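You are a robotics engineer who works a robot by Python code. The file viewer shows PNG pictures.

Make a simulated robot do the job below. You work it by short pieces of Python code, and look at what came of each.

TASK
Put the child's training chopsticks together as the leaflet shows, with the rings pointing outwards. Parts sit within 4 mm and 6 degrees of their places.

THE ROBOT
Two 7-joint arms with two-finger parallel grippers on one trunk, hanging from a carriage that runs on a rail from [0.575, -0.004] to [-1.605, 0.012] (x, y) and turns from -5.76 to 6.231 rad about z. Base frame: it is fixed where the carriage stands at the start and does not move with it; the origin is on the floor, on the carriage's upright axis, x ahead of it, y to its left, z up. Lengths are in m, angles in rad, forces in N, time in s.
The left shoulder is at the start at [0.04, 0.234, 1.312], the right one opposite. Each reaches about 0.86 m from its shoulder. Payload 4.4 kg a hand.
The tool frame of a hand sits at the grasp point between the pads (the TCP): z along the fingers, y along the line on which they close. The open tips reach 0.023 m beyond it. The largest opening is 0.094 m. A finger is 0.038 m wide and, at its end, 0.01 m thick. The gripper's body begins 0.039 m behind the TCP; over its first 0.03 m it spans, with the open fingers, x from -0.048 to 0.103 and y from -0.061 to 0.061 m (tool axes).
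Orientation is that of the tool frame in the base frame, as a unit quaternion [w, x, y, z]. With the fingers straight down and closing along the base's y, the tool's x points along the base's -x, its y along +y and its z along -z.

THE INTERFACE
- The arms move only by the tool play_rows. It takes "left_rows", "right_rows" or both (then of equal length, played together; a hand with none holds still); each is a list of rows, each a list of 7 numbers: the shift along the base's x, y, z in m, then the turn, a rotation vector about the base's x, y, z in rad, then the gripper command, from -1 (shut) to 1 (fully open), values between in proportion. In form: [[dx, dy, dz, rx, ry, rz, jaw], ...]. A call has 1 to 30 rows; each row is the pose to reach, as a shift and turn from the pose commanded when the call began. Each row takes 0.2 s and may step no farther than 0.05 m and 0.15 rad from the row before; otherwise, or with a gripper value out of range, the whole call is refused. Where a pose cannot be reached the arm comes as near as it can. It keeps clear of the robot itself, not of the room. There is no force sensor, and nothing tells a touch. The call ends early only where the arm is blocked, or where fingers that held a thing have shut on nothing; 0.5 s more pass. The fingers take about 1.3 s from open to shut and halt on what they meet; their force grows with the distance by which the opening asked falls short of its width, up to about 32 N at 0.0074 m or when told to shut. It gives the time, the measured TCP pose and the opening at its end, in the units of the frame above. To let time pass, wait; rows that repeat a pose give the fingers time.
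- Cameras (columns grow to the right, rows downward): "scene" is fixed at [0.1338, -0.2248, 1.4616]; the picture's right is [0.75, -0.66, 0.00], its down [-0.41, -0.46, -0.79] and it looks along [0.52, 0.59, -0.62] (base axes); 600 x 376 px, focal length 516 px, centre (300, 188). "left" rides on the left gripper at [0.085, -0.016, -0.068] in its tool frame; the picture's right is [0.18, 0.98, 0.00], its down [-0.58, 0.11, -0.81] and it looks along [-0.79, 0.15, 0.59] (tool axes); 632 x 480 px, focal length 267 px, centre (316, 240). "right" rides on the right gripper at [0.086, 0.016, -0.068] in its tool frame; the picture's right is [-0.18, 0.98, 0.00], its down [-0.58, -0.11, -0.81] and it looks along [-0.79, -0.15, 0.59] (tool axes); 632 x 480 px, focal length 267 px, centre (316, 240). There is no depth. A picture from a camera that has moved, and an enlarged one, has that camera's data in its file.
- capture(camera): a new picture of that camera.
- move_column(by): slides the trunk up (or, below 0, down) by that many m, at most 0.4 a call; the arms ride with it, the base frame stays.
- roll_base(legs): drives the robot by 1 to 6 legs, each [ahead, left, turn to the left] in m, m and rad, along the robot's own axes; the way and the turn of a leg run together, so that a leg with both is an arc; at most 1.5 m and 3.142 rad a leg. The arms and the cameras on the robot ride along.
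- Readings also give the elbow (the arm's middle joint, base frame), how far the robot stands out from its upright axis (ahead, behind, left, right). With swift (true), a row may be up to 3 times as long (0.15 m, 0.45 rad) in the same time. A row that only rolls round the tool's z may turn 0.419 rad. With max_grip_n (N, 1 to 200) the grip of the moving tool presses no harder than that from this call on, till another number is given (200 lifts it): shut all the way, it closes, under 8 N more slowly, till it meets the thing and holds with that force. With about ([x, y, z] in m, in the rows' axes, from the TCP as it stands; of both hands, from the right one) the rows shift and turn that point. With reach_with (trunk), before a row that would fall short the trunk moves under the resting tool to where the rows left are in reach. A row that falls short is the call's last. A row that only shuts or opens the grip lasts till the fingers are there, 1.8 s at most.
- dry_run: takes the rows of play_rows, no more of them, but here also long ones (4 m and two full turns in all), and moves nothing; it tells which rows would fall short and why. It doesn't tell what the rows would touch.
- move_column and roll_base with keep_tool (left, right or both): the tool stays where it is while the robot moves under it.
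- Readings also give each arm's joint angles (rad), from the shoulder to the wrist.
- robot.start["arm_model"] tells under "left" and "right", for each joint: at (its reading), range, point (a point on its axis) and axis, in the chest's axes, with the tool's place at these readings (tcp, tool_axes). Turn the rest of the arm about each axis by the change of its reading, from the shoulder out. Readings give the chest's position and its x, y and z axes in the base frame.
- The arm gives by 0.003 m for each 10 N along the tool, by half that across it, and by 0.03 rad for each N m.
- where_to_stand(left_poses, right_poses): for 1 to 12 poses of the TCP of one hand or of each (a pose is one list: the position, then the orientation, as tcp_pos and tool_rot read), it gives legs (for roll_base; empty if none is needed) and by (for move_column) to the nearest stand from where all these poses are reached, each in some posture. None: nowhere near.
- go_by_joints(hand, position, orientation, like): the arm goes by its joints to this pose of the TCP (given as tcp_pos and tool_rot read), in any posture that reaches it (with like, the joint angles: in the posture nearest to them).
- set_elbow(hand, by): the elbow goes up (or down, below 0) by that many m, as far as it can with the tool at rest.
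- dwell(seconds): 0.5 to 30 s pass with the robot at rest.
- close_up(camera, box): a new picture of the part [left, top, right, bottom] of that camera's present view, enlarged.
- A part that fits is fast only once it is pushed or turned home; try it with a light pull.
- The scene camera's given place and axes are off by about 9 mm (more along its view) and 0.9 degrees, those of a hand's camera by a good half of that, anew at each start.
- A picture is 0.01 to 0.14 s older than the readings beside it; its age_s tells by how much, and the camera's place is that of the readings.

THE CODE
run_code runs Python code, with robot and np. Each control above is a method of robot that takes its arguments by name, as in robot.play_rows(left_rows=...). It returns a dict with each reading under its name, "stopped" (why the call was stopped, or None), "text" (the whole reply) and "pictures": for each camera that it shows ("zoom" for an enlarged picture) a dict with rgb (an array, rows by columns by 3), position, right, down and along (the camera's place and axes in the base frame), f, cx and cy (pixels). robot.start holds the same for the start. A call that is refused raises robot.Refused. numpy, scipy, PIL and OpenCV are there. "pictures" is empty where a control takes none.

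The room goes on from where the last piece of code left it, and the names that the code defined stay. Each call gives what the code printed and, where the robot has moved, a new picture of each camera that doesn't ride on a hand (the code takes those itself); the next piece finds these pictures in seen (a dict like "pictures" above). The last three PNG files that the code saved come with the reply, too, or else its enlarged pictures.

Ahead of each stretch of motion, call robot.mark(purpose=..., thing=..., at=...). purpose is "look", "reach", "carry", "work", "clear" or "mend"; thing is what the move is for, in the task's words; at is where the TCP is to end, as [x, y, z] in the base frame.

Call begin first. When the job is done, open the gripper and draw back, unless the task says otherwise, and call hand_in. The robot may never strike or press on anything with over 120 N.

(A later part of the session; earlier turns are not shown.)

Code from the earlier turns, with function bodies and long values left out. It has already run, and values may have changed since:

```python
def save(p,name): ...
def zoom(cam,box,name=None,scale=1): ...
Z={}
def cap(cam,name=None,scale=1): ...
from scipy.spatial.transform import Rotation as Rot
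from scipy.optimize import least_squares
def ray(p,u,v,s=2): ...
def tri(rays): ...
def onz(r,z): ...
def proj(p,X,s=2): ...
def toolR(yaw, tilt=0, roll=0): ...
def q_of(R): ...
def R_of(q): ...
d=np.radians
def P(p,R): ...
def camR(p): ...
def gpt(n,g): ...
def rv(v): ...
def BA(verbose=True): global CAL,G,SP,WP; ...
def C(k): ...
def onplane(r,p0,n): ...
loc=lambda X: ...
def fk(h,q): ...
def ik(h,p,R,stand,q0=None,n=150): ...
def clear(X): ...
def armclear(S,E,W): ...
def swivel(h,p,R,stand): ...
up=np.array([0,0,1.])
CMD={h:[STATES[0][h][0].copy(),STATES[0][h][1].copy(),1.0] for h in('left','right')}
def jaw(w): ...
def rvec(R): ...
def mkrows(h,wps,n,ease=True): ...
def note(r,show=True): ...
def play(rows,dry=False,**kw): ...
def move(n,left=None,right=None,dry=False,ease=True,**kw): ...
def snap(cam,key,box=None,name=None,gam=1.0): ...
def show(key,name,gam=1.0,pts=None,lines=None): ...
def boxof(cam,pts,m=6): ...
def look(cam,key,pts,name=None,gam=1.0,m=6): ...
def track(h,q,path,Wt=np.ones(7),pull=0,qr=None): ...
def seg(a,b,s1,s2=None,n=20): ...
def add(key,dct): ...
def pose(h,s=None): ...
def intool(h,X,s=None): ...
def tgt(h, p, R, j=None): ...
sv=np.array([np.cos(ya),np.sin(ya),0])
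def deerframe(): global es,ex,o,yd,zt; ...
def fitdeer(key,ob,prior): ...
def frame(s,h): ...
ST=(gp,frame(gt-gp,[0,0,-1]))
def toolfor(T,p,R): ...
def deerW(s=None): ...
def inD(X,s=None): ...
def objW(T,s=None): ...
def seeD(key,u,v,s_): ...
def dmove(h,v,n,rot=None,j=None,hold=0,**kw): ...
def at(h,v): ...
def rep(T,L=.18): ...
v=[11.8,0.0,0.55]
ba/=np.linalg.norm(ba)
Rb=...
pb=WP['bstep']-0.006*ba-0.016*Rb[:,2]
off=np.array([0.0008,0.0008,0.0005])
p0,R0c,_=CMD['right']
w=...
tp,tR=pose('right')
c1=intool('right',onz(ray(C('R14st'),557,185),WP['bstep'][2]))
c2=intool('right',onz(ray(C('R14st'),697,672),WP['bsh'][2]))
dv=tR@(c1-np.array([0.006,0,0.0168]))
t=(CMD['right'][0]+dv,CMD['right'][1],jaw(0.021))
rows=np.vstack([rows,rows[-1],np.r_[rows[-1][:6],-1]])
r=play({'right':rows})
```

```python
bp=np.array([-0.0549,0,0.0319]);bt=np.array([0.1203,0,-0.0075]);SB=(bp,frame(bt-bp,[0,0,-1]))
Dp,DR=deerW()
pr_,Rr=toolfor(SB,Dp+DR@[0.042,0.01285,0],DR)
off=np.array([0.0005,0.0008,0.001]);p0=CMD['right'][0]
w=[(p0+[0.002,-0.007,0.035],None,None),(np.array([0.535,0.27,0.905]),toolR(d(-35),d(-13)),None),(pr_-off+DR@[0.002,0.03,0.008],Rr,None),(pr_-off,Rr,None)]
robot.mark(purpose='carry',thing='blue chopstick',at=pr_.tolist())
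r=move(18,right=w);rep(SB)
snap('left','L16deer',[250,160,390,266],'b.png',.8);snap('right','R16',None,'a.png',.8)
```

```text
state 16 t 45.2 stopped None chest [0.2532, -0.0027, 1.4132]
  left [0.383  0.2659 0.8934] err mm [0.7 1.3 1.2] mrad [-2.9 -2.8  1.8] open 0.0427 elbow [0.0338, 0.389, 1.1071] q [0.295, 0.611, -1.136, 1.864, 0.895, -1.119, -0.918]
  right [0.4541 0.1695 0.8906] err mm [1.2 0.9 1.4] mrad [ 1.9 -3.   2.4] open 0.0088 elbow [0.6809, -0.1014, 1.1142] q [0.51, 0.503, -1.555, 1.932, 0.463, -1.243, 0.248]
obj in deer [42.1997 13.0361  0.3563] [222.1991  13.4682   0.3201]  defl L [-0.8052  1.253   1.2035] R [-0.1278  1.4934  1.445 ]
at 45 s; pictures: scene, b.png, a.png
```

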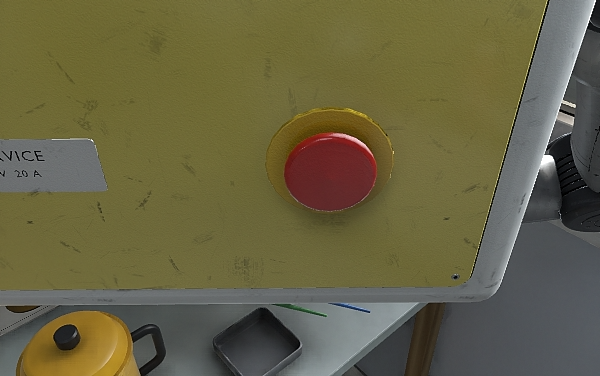

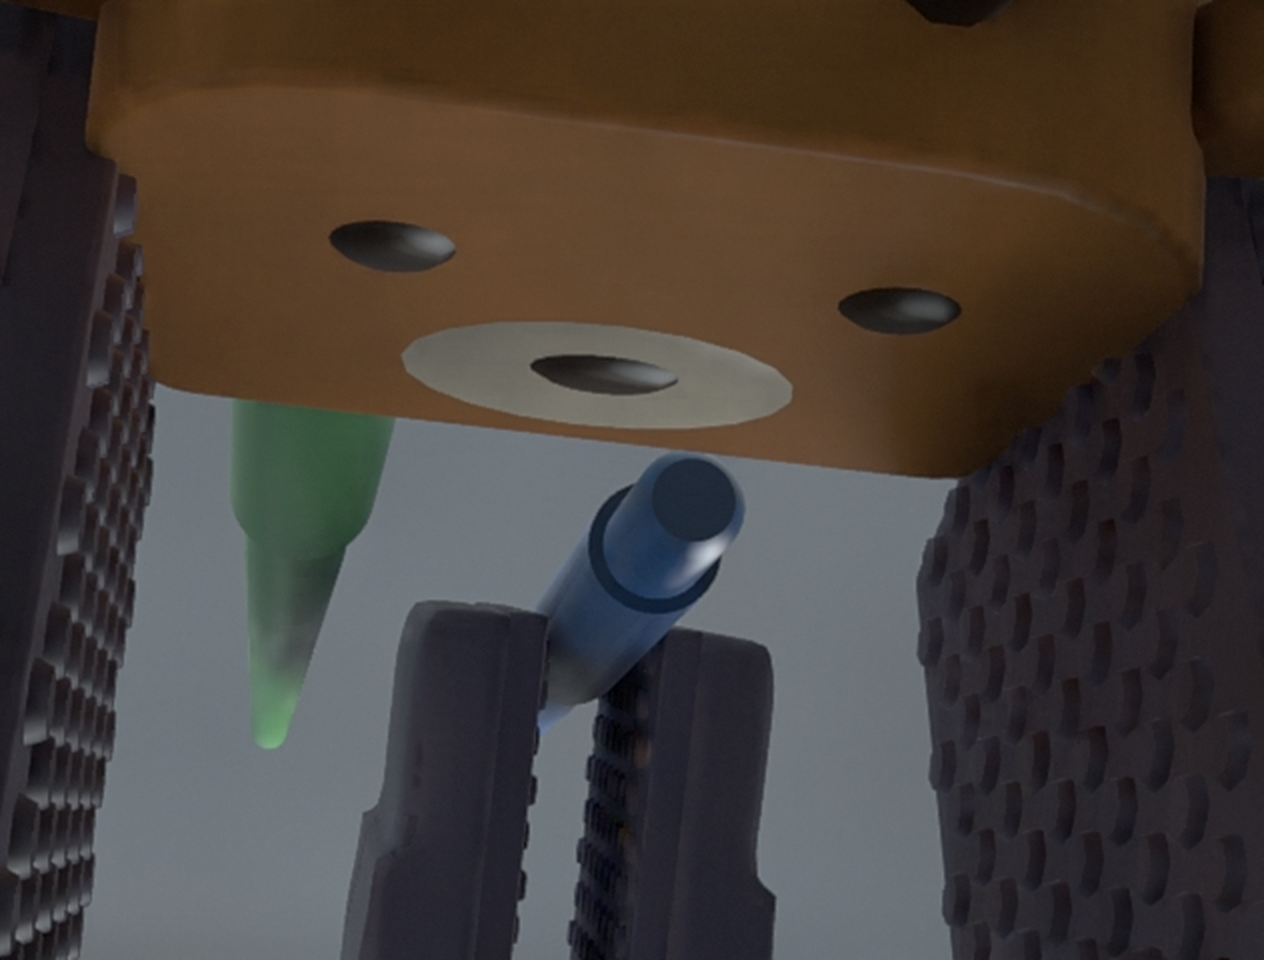

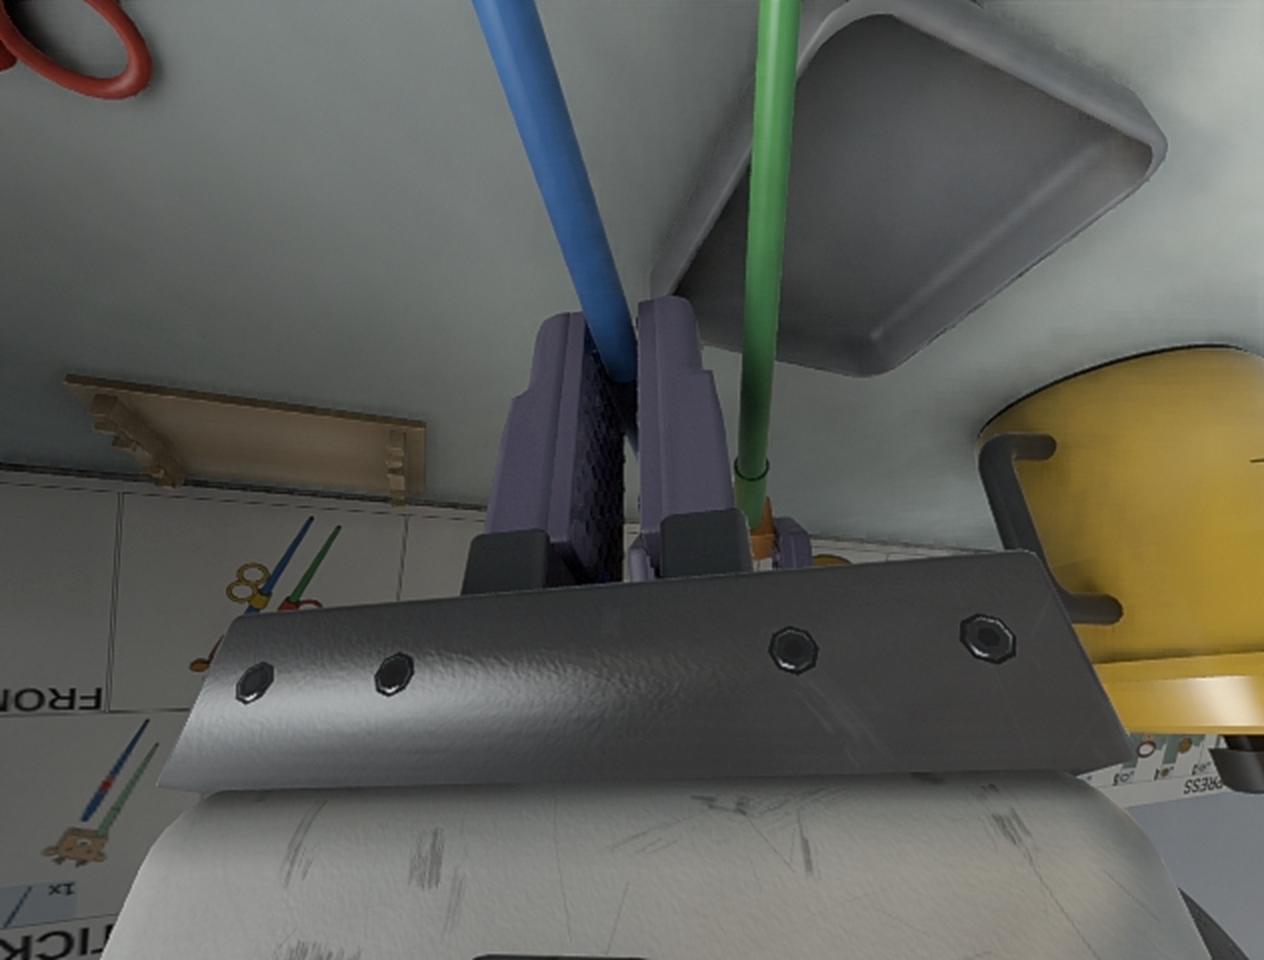

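```python
a=seeD('L16deer',693,499,0.0422)*1000;b=seeD('L16deer',654,546,0.0578)*1000;print(a,b)
snap('right','R16z',[325,215,431,295],'a.png',.7)
snap('scene','S16',[275,285,385,354],'b.png',.8)
```

```text
[42.2    14.5684 -0.7323] [57.8    14.5674 -0.8351]
at 45 s; pictures: a.png, b.png
```

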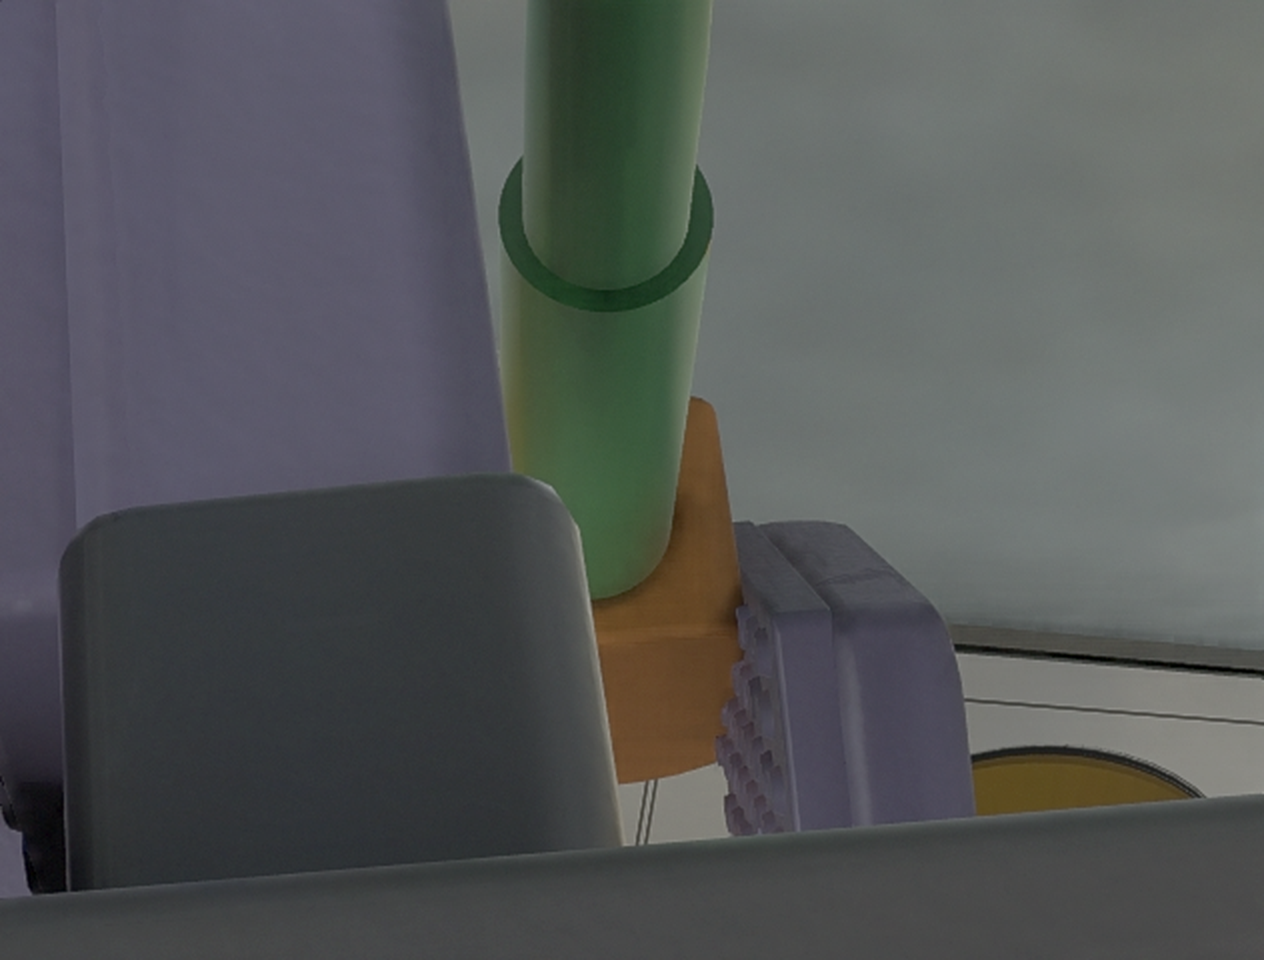

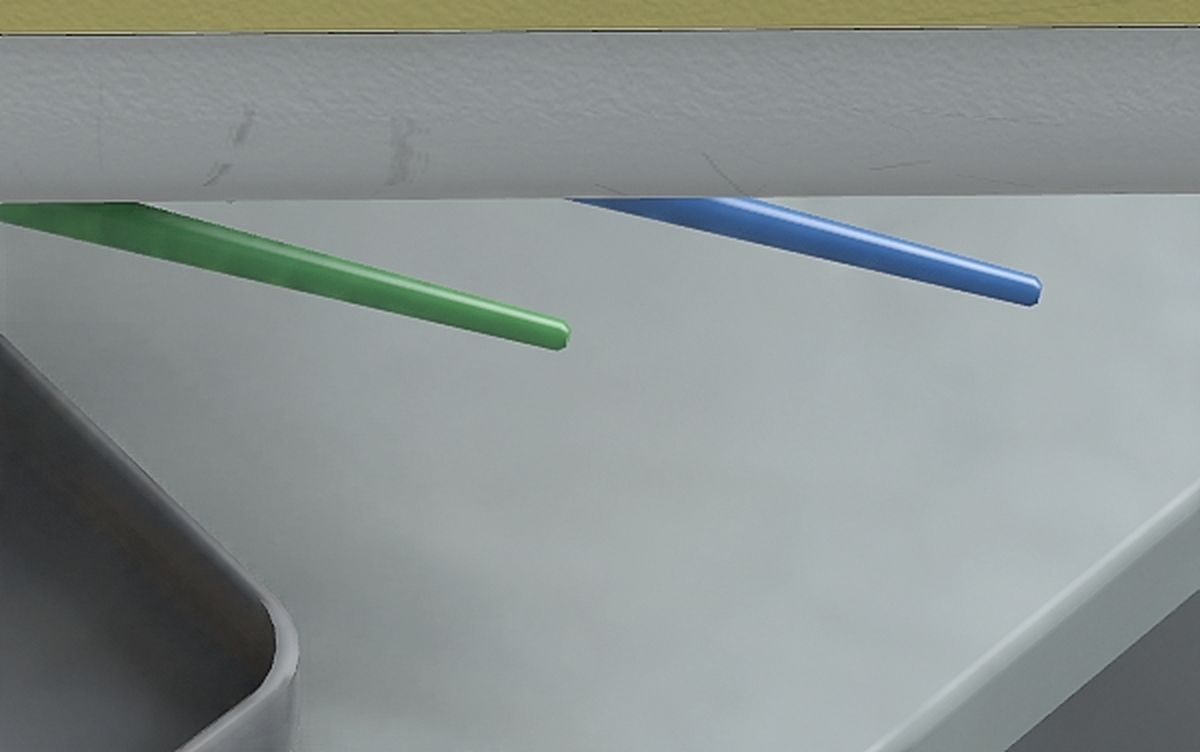

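```python
print('green step by right cam',seeD('R16z',606,215,0.048)*1000)
print('tips by scene',inD(onz(ray(C('S16'),568,336),deerW()[0][2]))*1000,inD(onz(ray(C('S16'),1039,291),deerW()[0][2]))*1000)
v=[-40.2,-1.7,0.7]
robot.mark(purpose='carry',thing='blue chopstick',at=at('right',v))
r=dmove('right',v,6);rep(SB)
snap('left','L17deer',[250,160,390,266],'b.png',.7)
```

```text
green step by right cam [ 48.     -13.9971   0.1447]
tips by scene [164.7135 -13.3084  -0.6278] [220.8043  12.5773  -0.8702]
state 17 t 46.7 stopped None chest [0.253, -0.0027, 1.4132]
  left [0.3826 0.2658 0.8934] err mm [0.3 1.2 1.2] mrad [-2.9 -2.8  1.8] open 0.0427 elbow [0.0338, 0.389, 1.1071] q [0.295, 0.611, -1.136, 1.864, 0.895, -1.119, -0.918]
  right [0.4328 0.2032 0.8919] err mm [1.6 0.6 2.2] mrad [ 0.2 -2.   2.6] open 0.0088 elbow [0.6633, -0.0669, 1.1039] q [0.525, 0.401, -1.541, 1.857, 0.482, -1.276, 0.246]
obj in deer [ 2.5003 11.8628  1.7517] [182.4997  12.3298   1.8938]  defl L [-0.9186  0.8566  1.2035] R [0.2366 1.6683 2.2029]
at 47 s; pictures: scene, b.png
```

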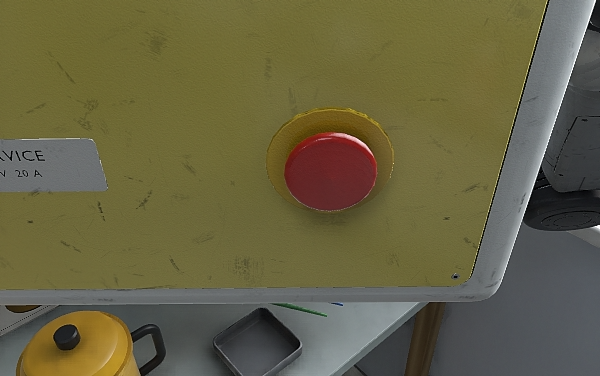

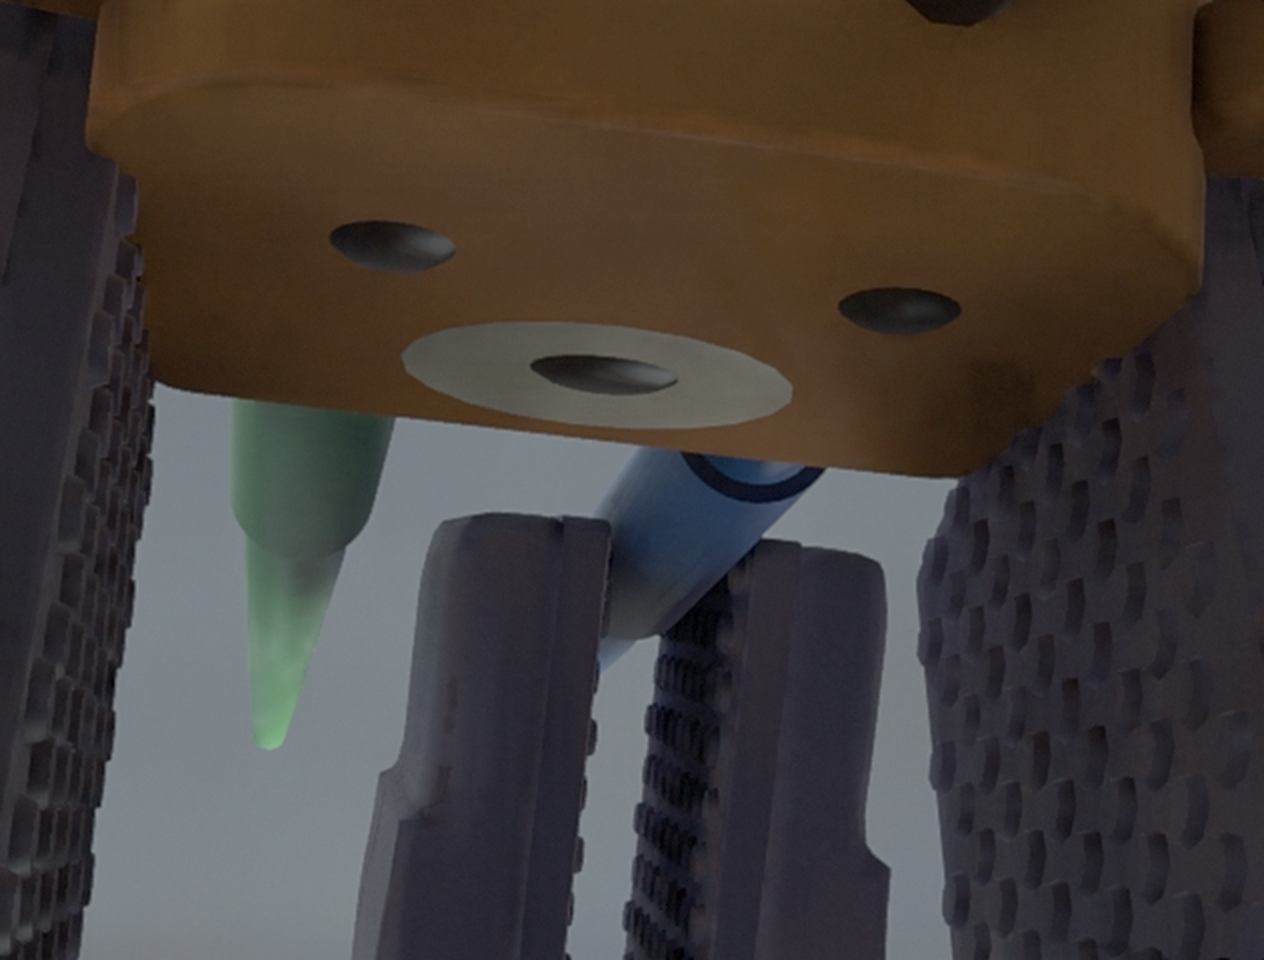

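```python
a=seeD('L17deer',757,419,0.0178)*1000;print(a)
if abs(a[1]-12.85)<0.9 and abs(a[2])<0.9:
    DR=deerW()[1];rows=[]
    for s_ in(2,5,8.5,12,15.5,18.5,21.5,24,26,27.3):
        k=np.clip((s_-13)/10,0,1)
        rows.append(np.r_[DR@np.array([-s_,12.85-a[1],-a[2]-0.6*k])/1000,DR@[0,0.013*k,0],-1])
    robot.mark(purpose='work',thing='blue chopstick',at=(CMD['right'][0]+rows[-1][:3]).tolist())
    r=play({'right':rows});rep(SB)
    snap('left','L18deer',[250,160,390,266],'b.png',.7);snap('right','R18',None,'a.png',.8)
```

```text
[17.8    13.8027  0.3477]
at 47 s; pictures: none, as the robot has not moved
```

```python
snap('left','L17z',[275,170,381,250])
def circ(c,R,r,n=48):
    t=np.linspace(0,2*np.pi,n+1);return c+r*(np.cos(t)[:,None]*R[:,1]+np.sin(t)[:,None]*R[:,2])
Dp,DR=deerW()
pts=np.array([seeD('L17deer',u,v,0.0178)[1:]*1000 for u,v in[(681,453),(700,477),(728,495),(760,502),(790,496),(812,483),(826,467)]])
s=least_squares(lambda x:np.linalg.norm(pts-x,axis=1)-5.2,[13,0]);print(s.x,s.fun)
show('L17z','a.png',.7,lines=[circ(Dp+DR@[0.0178,s.x[0]/1000,s.x[1]/1000],DR,0.0052),circ(Dp+DR@[0.048,-0.01285,0],DR,0.0052),Dp+np.array([[0,-.02,.0079],[0,.02,.0079]])@DR.T])
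```

```text
[13.7422  0.3383] [ 0.0382 -0.0227 -0.0261  0.0175 -0.0038  0.0099  0.0048]
at 47 s; pictures: a.png
```

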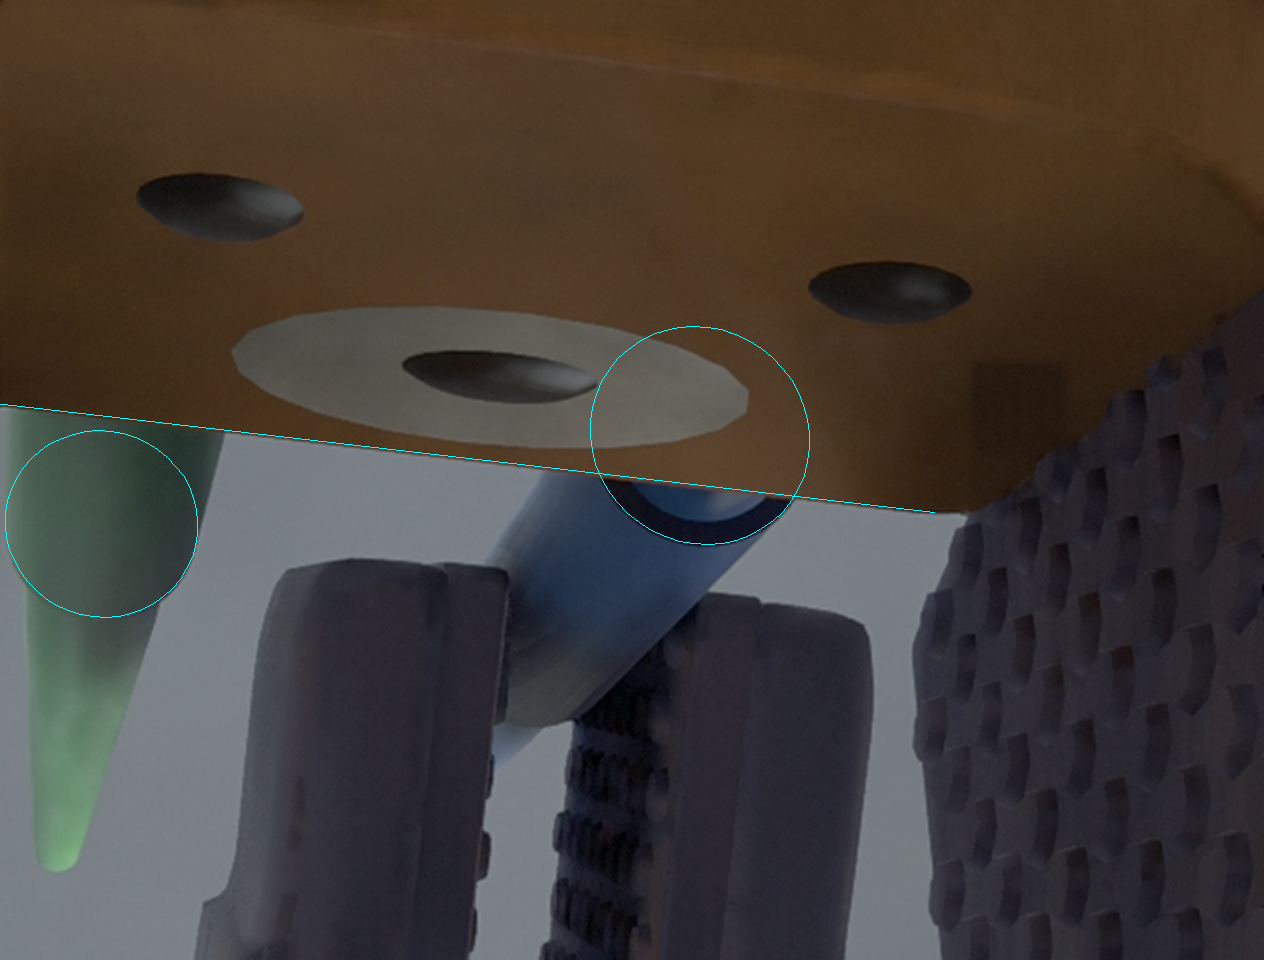

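```python
DR=deerW()[1];rows=[]
for s_ in(0.7,2.5,5,8.5,12,15.5,18.5,21.5,24,26,27.0):
    k=np.clip((s_-13)/10,0,1)
    rows.append(np.r_[DR@np.array([-s_,-0.8,-0.45-0.6*k])/1000,DR@[0,0.013*k,0],-1])
robot.mark(purpose='work',thing='blue chopstick',at=(CMD['right'][0]+rows[-1][:3]).tolist())
r=play({'right':rows});rep(SB)
snap('left','L18deer',[250,160,390,266],'b.png',.7);snap('right','R18',None,'a.png',.8)
```

```text
state 18 t 49.2 stopped None chest [0.2532, -0.002, 1.4106]
  left [0.3791 0.271  0.892 ] err mm [-3.2  6.4 -0.2] mrad [12.2 12.6  5.3] open 0.0427 elbow [0.0288, 0.3927, 1.1048] q [0.297, 0.618, -1.134, 1.869, 0.885, -1.133, -0.908]
  right [0.4213 0.2233 0.8883] err mm [ 4.3 -2.2 -0.2] mrad [-7.7 -5.3 -4.5] open 0.0088 elbow [0.6521, -0.0471, 1.0994] q [0.539, 0.342, -1.546, 1.805, 0.494, -1.276, 0.262]
obj in deer [-13.9782  12.9474   0.006 ] [165.9899  11.4886   3.0646]  defl L [-7.172   0.4255 -0.1965] R [ 4.0737  2.6055 -0.2414]
at 49 s; pictures: scene, b.png, a.png
```

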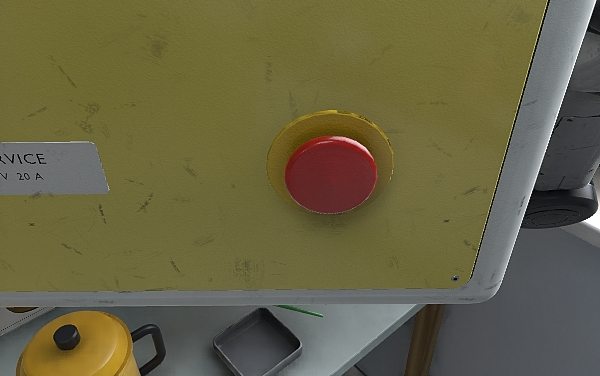

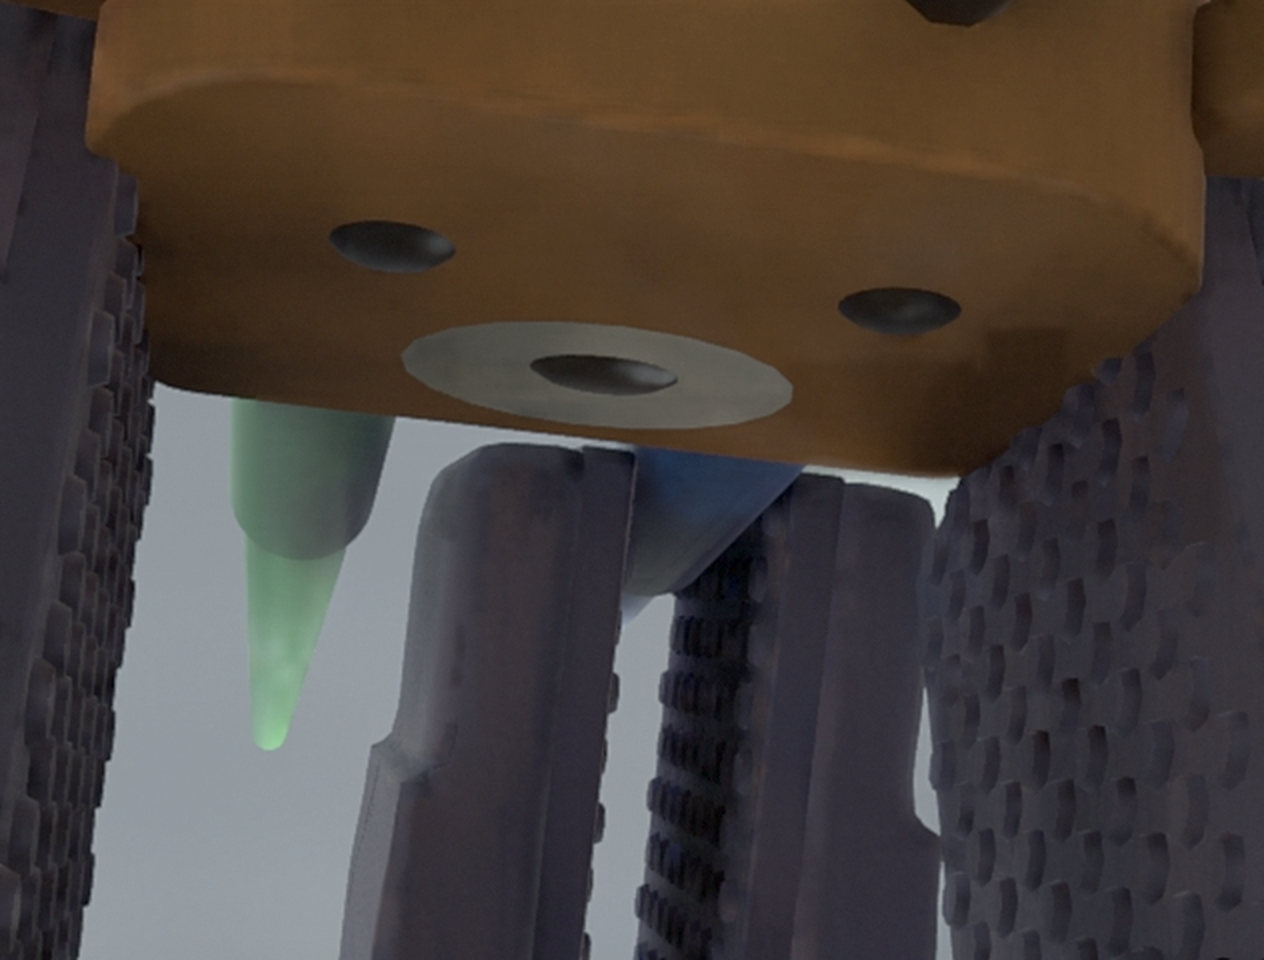

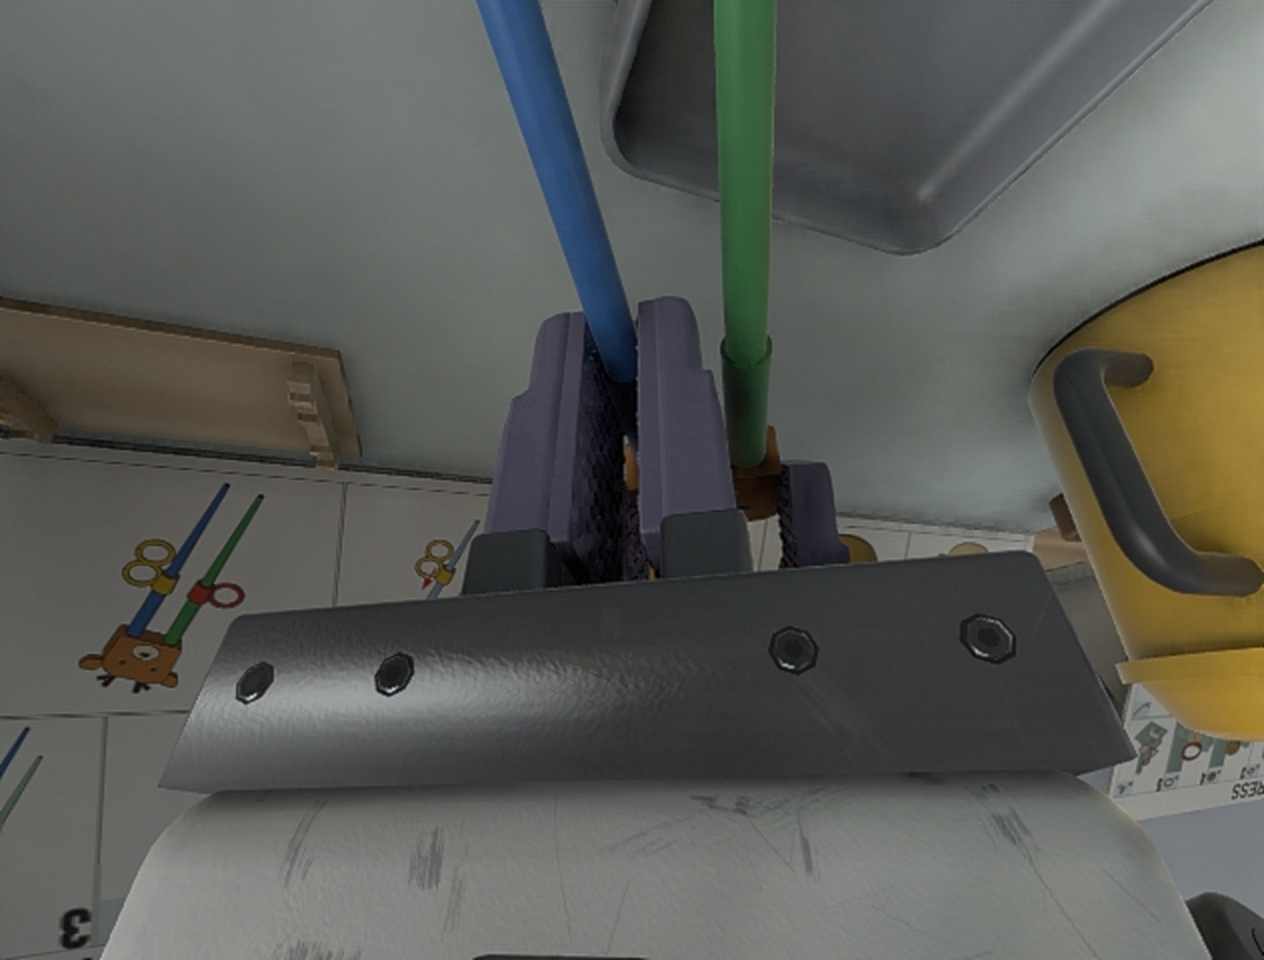

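```python
snap('right','R18z',[290,160,396,240],'a.png',.5)
```

```text
at 49 s; pictures: a.png
```

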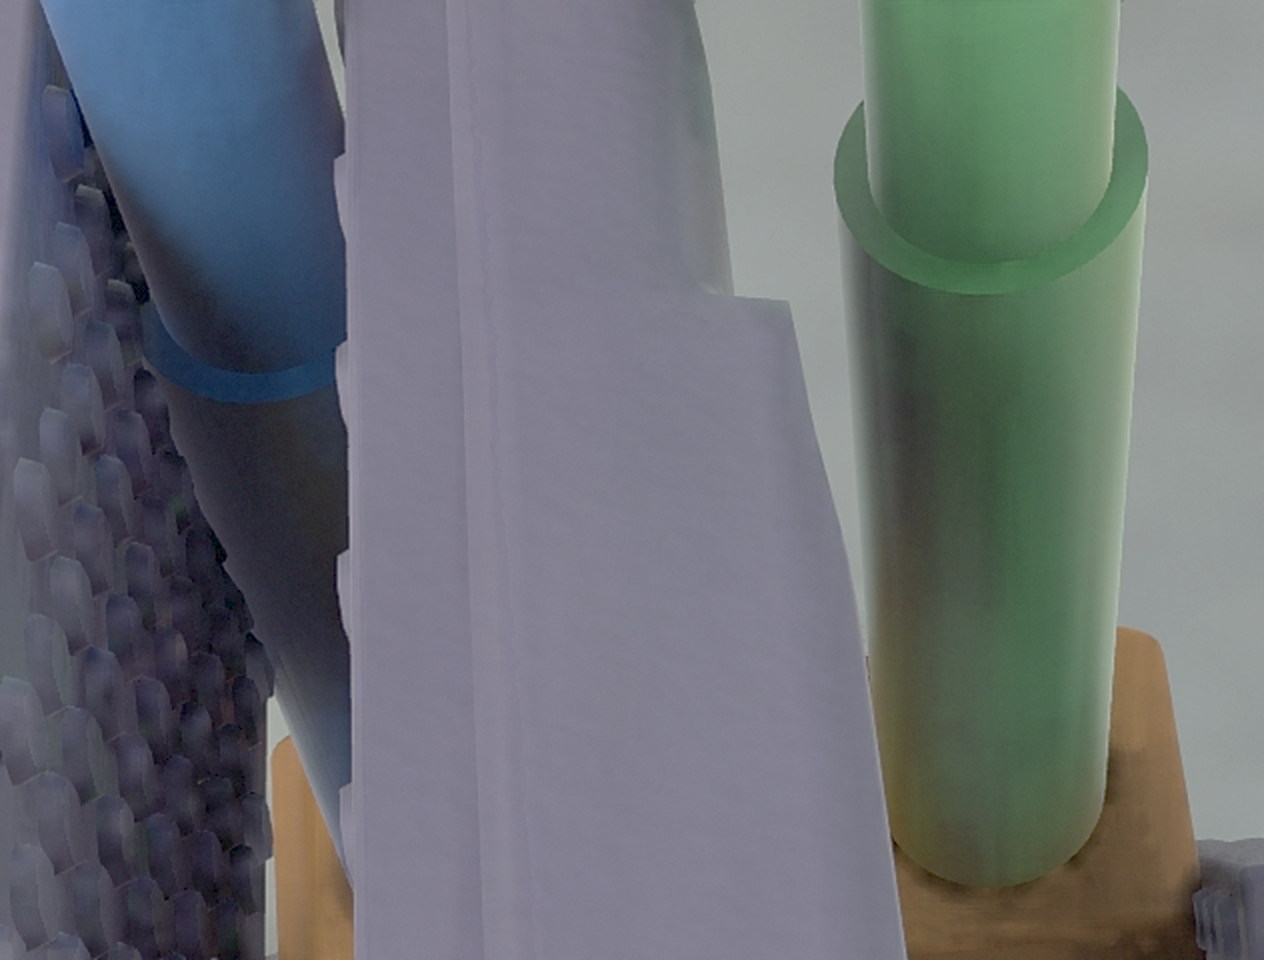

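```python
def seeH(key,u,v,h):
    p,R=deerW(Z[key]['st']);return inD(onplane(ray(C(key),u,v),p+h*R[:,2],R[:,2]),Z[key]['st'])*1000
print('green top',seeH('R18z',985,295,.0052),'blue top',seeH('R18z',262,402,.0052))
pts=np.array([seeD('L18deer',u,v,0.048)[1:]*1000 for u,v in[(650,596),(675,593),(690,583)]]);print(pts)
print(seeD('L18deer',305,559,0.048)*1000)
```

```text
green top [ 48.7028 -11.826    5.2   ] blue top [48.3979 12.7718  5.2   ]
[[12.9343  5.327 ]
 [14.7656  4.9043]
 [15.8251  4.0385]]
[ 48.     -12.1946   5.3279]
at 49 s; pictures: none, as the robot has not moved
```

```python
v=[12.2,0.0,0.6]
robot.mark(purpose='work',thing='blue chopstick',at=at('right',v))
r=dmove('right',v,4,rot=[0,-0.013,0]);rep(SB)
snap('left','L19deer',[250,160,390,266],'b.png',.7);snap('right','R19z',[290,160,396,240],'a.png',.5)
```

```text
state 19 t 50.5 stopped None chest [0.2532, -0.0021, 1.4106]
  left [0.3819 0.2648 0.8921] err mm [-0.4  0.2 -0.1] mrad [-1.   0.6  1.3] open 0.0427 elbow [0.03, 0.3901, 1.1069] q [0.293, 0.611, -1.136, 1.869, 0.892, -1.124, -0.913]
  right [0.4244 0.2168 0.8898] err mm [1.2 1.8 0.9] mrad [ 3.6  0.9 -1.9] open 0.0088 elbow [0.6542, -0.0544, 1.1004] q [0.538, 0.36, -1.548, 1.824, 0.487, -1.278, 0.262]
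obj in deer [-14.013   12.8175   1.3148] [165.9868  12.5742   1.2688]  defl L [-0.4026 -0.2496 -0.0965] R [-0.9553  1.9731  0.8642]
at 50 s; pictures: scene, b.png, a.png
```

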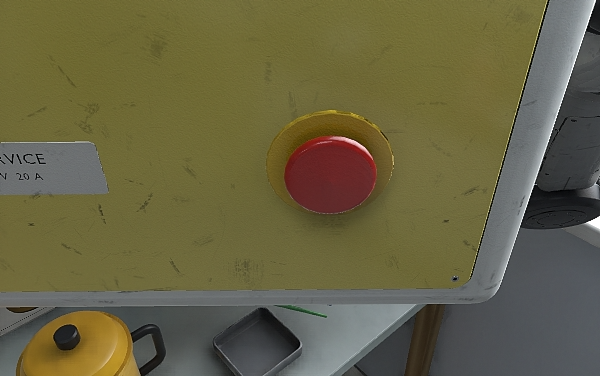

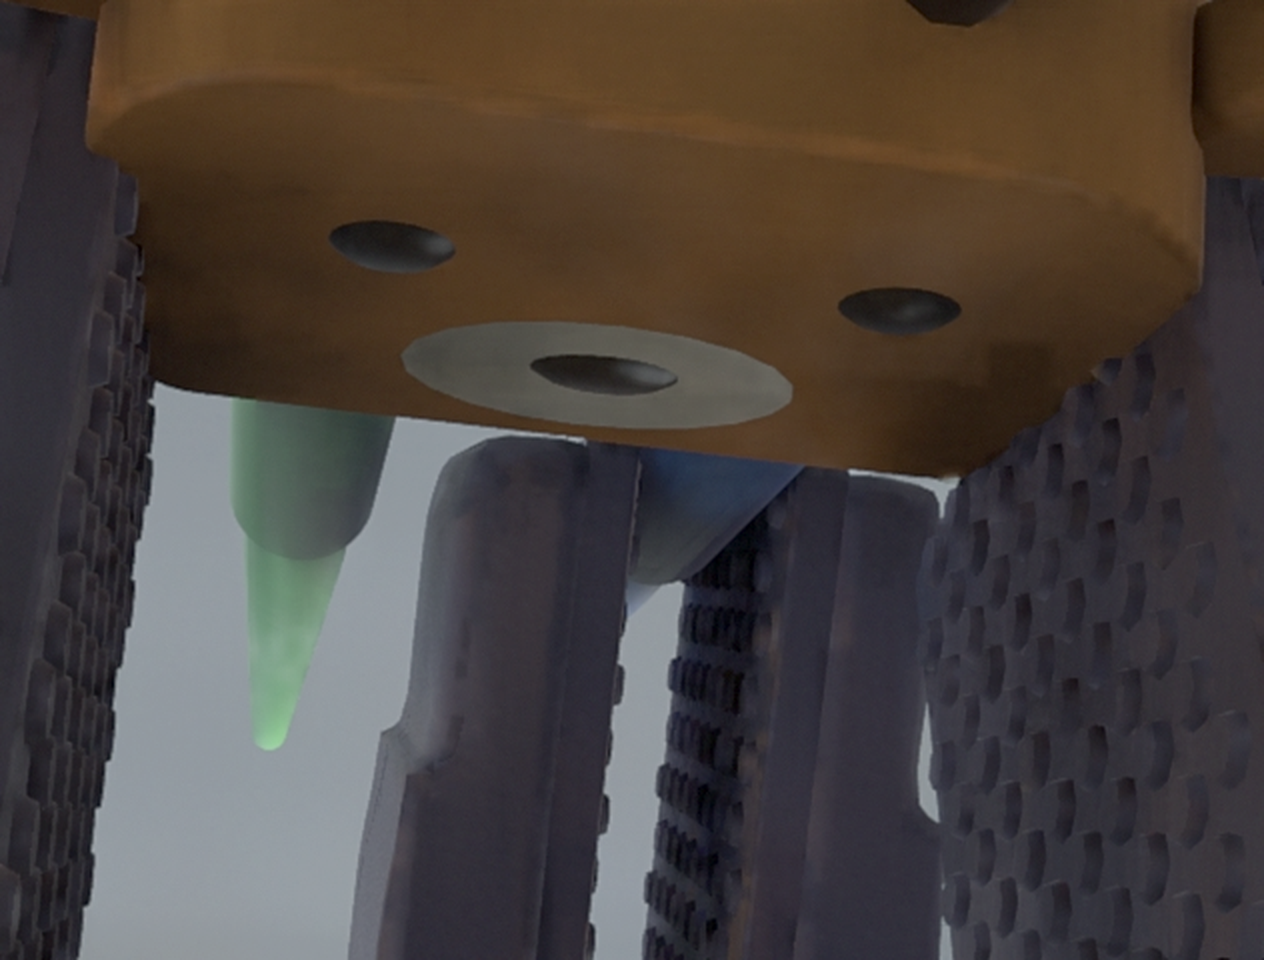

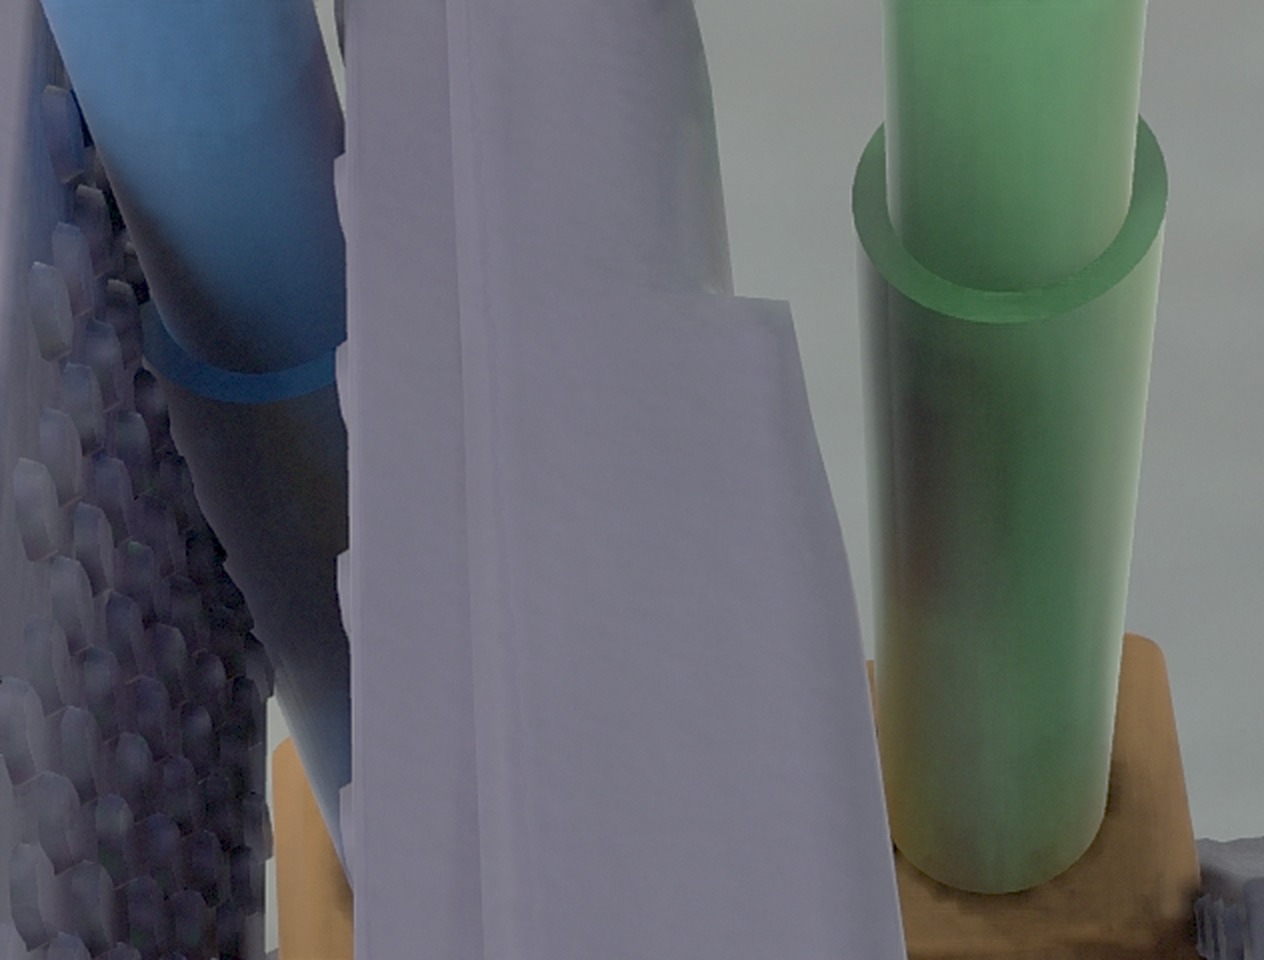

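```python
import cv2
from scipy import ndimage as ndi
def cmask(key,col):
    a=ndi.gaussian_filter(np.array(Z[key]['rgb'],float),(0.7,0.7,0));R_,G_,B_=a[...,0],a[...,1],a[...,2]
    if col=='red': m=(R_>1.45*G_+3)&(R_>1.35*B_)&(G_<B_+0.22*(R_-B_))
    else: m=(R_>1.5*B_+3)&(G_>1.3*B_)&(G_>0.66*R_)&(G_<0.98*R_)
    m=ndi.binary_opening(m,iterations=1);lab,n=ndi.label(m);sz=ndi.sum(m,lab,range(1,n+1));m=np.isin(lab,1+np.where(sz>0.1*sz.max())[0])
    lab,n=ndi.label(~m)
    for i in range(1,n+1):
        k=lab==i
        if k.sum()<150 or a[k].mean()<22: m|=k
    return m
def contour(key,col,n=160,excl=None,avoid=True):
    m=cmask(key,col);a=ndi.gaussian_filter(np.array(Z[key]['rgb'],float),(1,1,0))
    M=cv2.resize(ndi.gaussian_filter(m.astype(float),0.8),None,fx=2,fy=2)>0.5
    cs,_=cv2.findContours(M.astype('uint8'),cv2.RETR_LIST,cv2.CHAIN_APPROX_NONE);P_=np.vstack([c[:,0] for c in cs])+0.5
    h,w=M.shape;ok=(P_[:,0]>4)&(P_[:,1]>4)&(P_[:,0]<w-4)&(P_[:,1]<h-4)
    if avoid:
        pur=(a[...,2]>1.12*a[...,1]+1)&(a[...,2]>a[...,0]);pur=ndi.binary_dilation(ndi.binary_opening(pur,iterations=2),iterations=7)
        ok&=~pur[(P_[:,1]/2).astype(int),(P_[:,0]/2).astype(int)]
    for (x0,y0,x1,y1) in excl or []: ok&=~((P_[:,0]>x0)&(P_[:,0]<x1)&(P_[:,1]>y0)&(P_[:,1]<y1))
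    P_=P_[ok];return P_[np.linspace(0,len(P_)-1,n).astype(int)]
def sdf(X,sh):
    L,r1,r0,Rt,rt=sh[:5];s,l,h=X[...,0],X[...,1],X[...,2]
    a=np.hypot(l,h)-(r1+(r0-r1)*s/L);b=np.abs(s-L/2)-L/2
    dd=np.hypot(np.maximum(a,0),np.maximum(b,0))+np.minimum(np.maximum(a,b),0)
    for cs,cl in np.reshape(sh[5:],(-1,2)): dd=np.minimum(dd,np.hypot(np.hypot(s-cs,l-cl)-Rt,h)-rt)
    return dd
def rays(c,P_):
    D=c['along']+np.outer((P_[:,0]/2-c['cx'])/c['f'],c['right'])+np.outer((P_[:,1]/2-c['cy'])/c['f'],c['down']);return c['position'],D/np.linalg.norm(D,axis=1)[:,None]
TT=np.arange(-.04,.04,.0008)
def silres(o_,D,p,R,sh):
    ol=(o_-p)@R;Dl=D@R;t0=Dl@(np.array([.012,sh[6]*.5,0])-ol);T=t0[:,None]+TT
    v=sdf(ol+T[...,None]*Dl[:,None],sh);T=T[np.arange(len(T)),v.argmin(1)][:,None]+np.linspace(-.0008,.0008,33)
    return sdf(ol+T[...,None]*Dl[:,None],sh).min(1)
def fitshape(views,col,p0,R0_,sh0):
    RS=[(C(k),rays(C(k),contour(k,col,excl=e))) for k,e in views];n=len(sh0)
    def res(x):
        p=p0+x[:3];R=rv(x[3:6])@R0_;sh=sh0+x[6:6+n];o2=x[6+n:].reshape(-1,2)
        return np.r_[np.concatenate([silres(o_+c['right']*a+c['down']*b,D,p,R,sh)/.0001 for (c,(o_,D)),(a,b) in zip(RS,o2)]),o2.ravel()/.00005]
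    s=least_squares(res,np.zeros(6+n+2*len(views)),loss='soft_l1',x_scale=1e-3,diff_step=None,max_nfev=40,jac=lambda x:np.stack([(res(x+e)-res(x-e))/(2*e.max()) for e in np.diag([5e-5]*3+[2e-3]*3+[5e-5]*(len(x)-6))],1))
    x=s.x;print('rms mm',np.median(np.abs(s.fun))*.1,'view offs',np.round(x[6+n:]*1000,2));return p0+x[:3],rv(x[3:6])@R0_,sh0+x[6:6+n]
def ypr(R): return np.degrees(Rot.from_matrix(R).as_euler('ZYX'))
Rr0=frame(WP['rsmall']-WP['rbig'],up)@rv([d(10),0,0]);c=(WP['redring']-WP['rbig'])@Rr0
RED=fitshape([('rings',[(325,300,385,360)]),('Rrings',[(810,360,850,450)]),('R1red',[(495,375,615,450)]),('R6red',[(200,280,455,435)]),('Lrings',[(885,430,945,520)]),('L6rings',[(755,250,900,415)])],'red',WP['rbig'],Rr0,np.array([.016,.007,.0062,.0115,.002,c[0],c[1]]))
print(RED[0],ypr(RED[1]),RED[2]*1000)
Ry0=frame(WP['ysmall']-WP['ybig'],up)@rv([d(-10),0,0]);c=(WP['yring1']-WP['ybig'])@Ry0;c2=(WP['yring2']-WP['ybig'])@Ry0
YEL=fitshape([('rings',[(800,470,850,545)]),('Rrings',None),('R1yel',[(765,575,910,635)]),('Lrings',[(400,480,500,575)])],'yel',WP['ybig'],Ry0,np.array([.016,.007,.0062,.0105,.002,c[0],c[1],c2[0],c2[1]]))
print(YEL[0],ypr(YEL[1]),YEL[2]*1000)
```

```text
rms mm 0.04719177343303943 view offs [ 0.08 -0.15  0.05 -0.28 -0.02 -0.12 -0.18 -0.   -0.03 -0.07 -0.    0.01]
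[0.5885 0.1857 0.8075] [-99.2024   3.5461   9.5305] [ 15.7009   7.4847   6.5072  10.8895   1.9179   9.7916 -17.383 ]
rms mm 0.05952316075858495 view offs [-0.03 -0.19  0.31 -0.25 -0.16 -0.09 -0.01 -0.18]
[0.6056 0.1271 0.8076] [-81.5093   3.6715  -6.9099] [15.8857  7.5171  6.5645 10.877   1.9805 10.0824 17.4163 32.0173 17.3296]
at 50 s; pictures: none, as the robot has not moved
```

```python
def surf(sh):
    L,r1,r0,Rt,rt=sh[:5];t=np.linspace(0,2*np.pi,73)[:-1];P_=[np.stack([0*t+s,r*np.cos(t),r*np.sin(t)],1) for s,r in((0,r1),(L,r0))]
    a,b=np.meshgrid(t,t[::3]);a=a.ravel();b=b.ravel()
    for cs,cl in np.reshape(sh[5:],(-1,2)): P_.append(np.stack([cs+(Rt+rt*np.cos(b))*np.cos(a),cl+(Rt+rt*np.cos(b))*np.sin(a),rt*np.sin(b)],1))
    return np.vstack(P_)
def ringgrasp(PART,roll,sfront,gap):
    p,R,sh=PART;sg=np.sign(sh[6]);yaw=d(ypr(R)[0])+sg*d(3.6)
    Rt=toolR(yaw,0,-sg*roll);X=p+surf(sh)@R.T;Y=X@Rt;zt_=X[:,2].min()
    yc=(Y[:,1].max()+Y[:,1].min())/2;w=np.ptp(Y[:,1]);xc=(p+R@[0,-sg*sh[1],0])@Rt[:,0]+sfront+0.019
    t=Rt@[xc,yc,0];low=t+Rt@[-0.01,-sg*w/2,0.023];t=t+Rt[:,2]*(zt_+gap-low[2])/Rt[2,2]
    print('width',w,'table',zt_,'tips z ring/sleeve side',(t+Rt@[0,-sg*w/2,.023])[2],(t+Rt@[0,sg*w/2,.023])[2]);return t,Rt
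pR,RR=ringgrasp(RED,d(1),-0.001,0.0004);print(pR)
p0=CMD['right'][0];off=np.array([0.001,0.001,0.001])
w=[(p0+0.03*up+0.012*sv,None,jaw(0.016)),(np.array([0.525,0.185,0.925]),toolR(d(-85),d(-5)),jaw(0.04)),(pR-off+[0,0,0.05],RR,jaw(0.05)),(pR-off+[0,0,0.016],RR,None)]
CMD['right'][2]=jaw(0.016)
rows=np.vstack([[0,0,0,0,0,0,jaw(0.016)],mkrows('right',w,15)])
r=play({'right':rows},dry=True)
if 'every row' in r['text']:
    robot.mark(purpose='reach',thing='red ring',at=pR.tolist())
    r=play({'right':rows})
    snap('right','R20',None,'a.png',.8)
    look('right','R20z',RED[0]+surf(RED[2])@RED[1].T,'b.png',.8)
    snap('left','L20z',[260,170,366,250],'c.png',.7)
```

```text
width 0.036708732114448694 table 0.8000438991428241 tips z ring/sleeve side 0.8004438991428241 0.8010845548554828
[0.5737 0.171  0.8238]
dry: every row is in reach
state 20 t 54.4 stopped None chest [0.2525, -0.0031, 1.4134]
  left [0.3816 0.2656 0.8929] err mm [-0.7  1.   0.7] mrad [-1.   0.6  1.3] open 0.0427 elbow [0.0311, 0.39, 1.107] q [0.293, 0.611, -1.136, 1.866, 0.892, -1.121, -0.915]
  right [0.5736 0.1692 0.8397] err mm [ 0.9 -0.8  0.9] mrad [ 1.7 -2.6 -0.3] open 0.05 elbow [0.6784, -0.1207, 1.1142] q [0.449, 0.525, -1.311, 1.662, 0.571, -1.323, 0.642]
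at 54 s; pictures: scene, a.png, b.png, c.png
```

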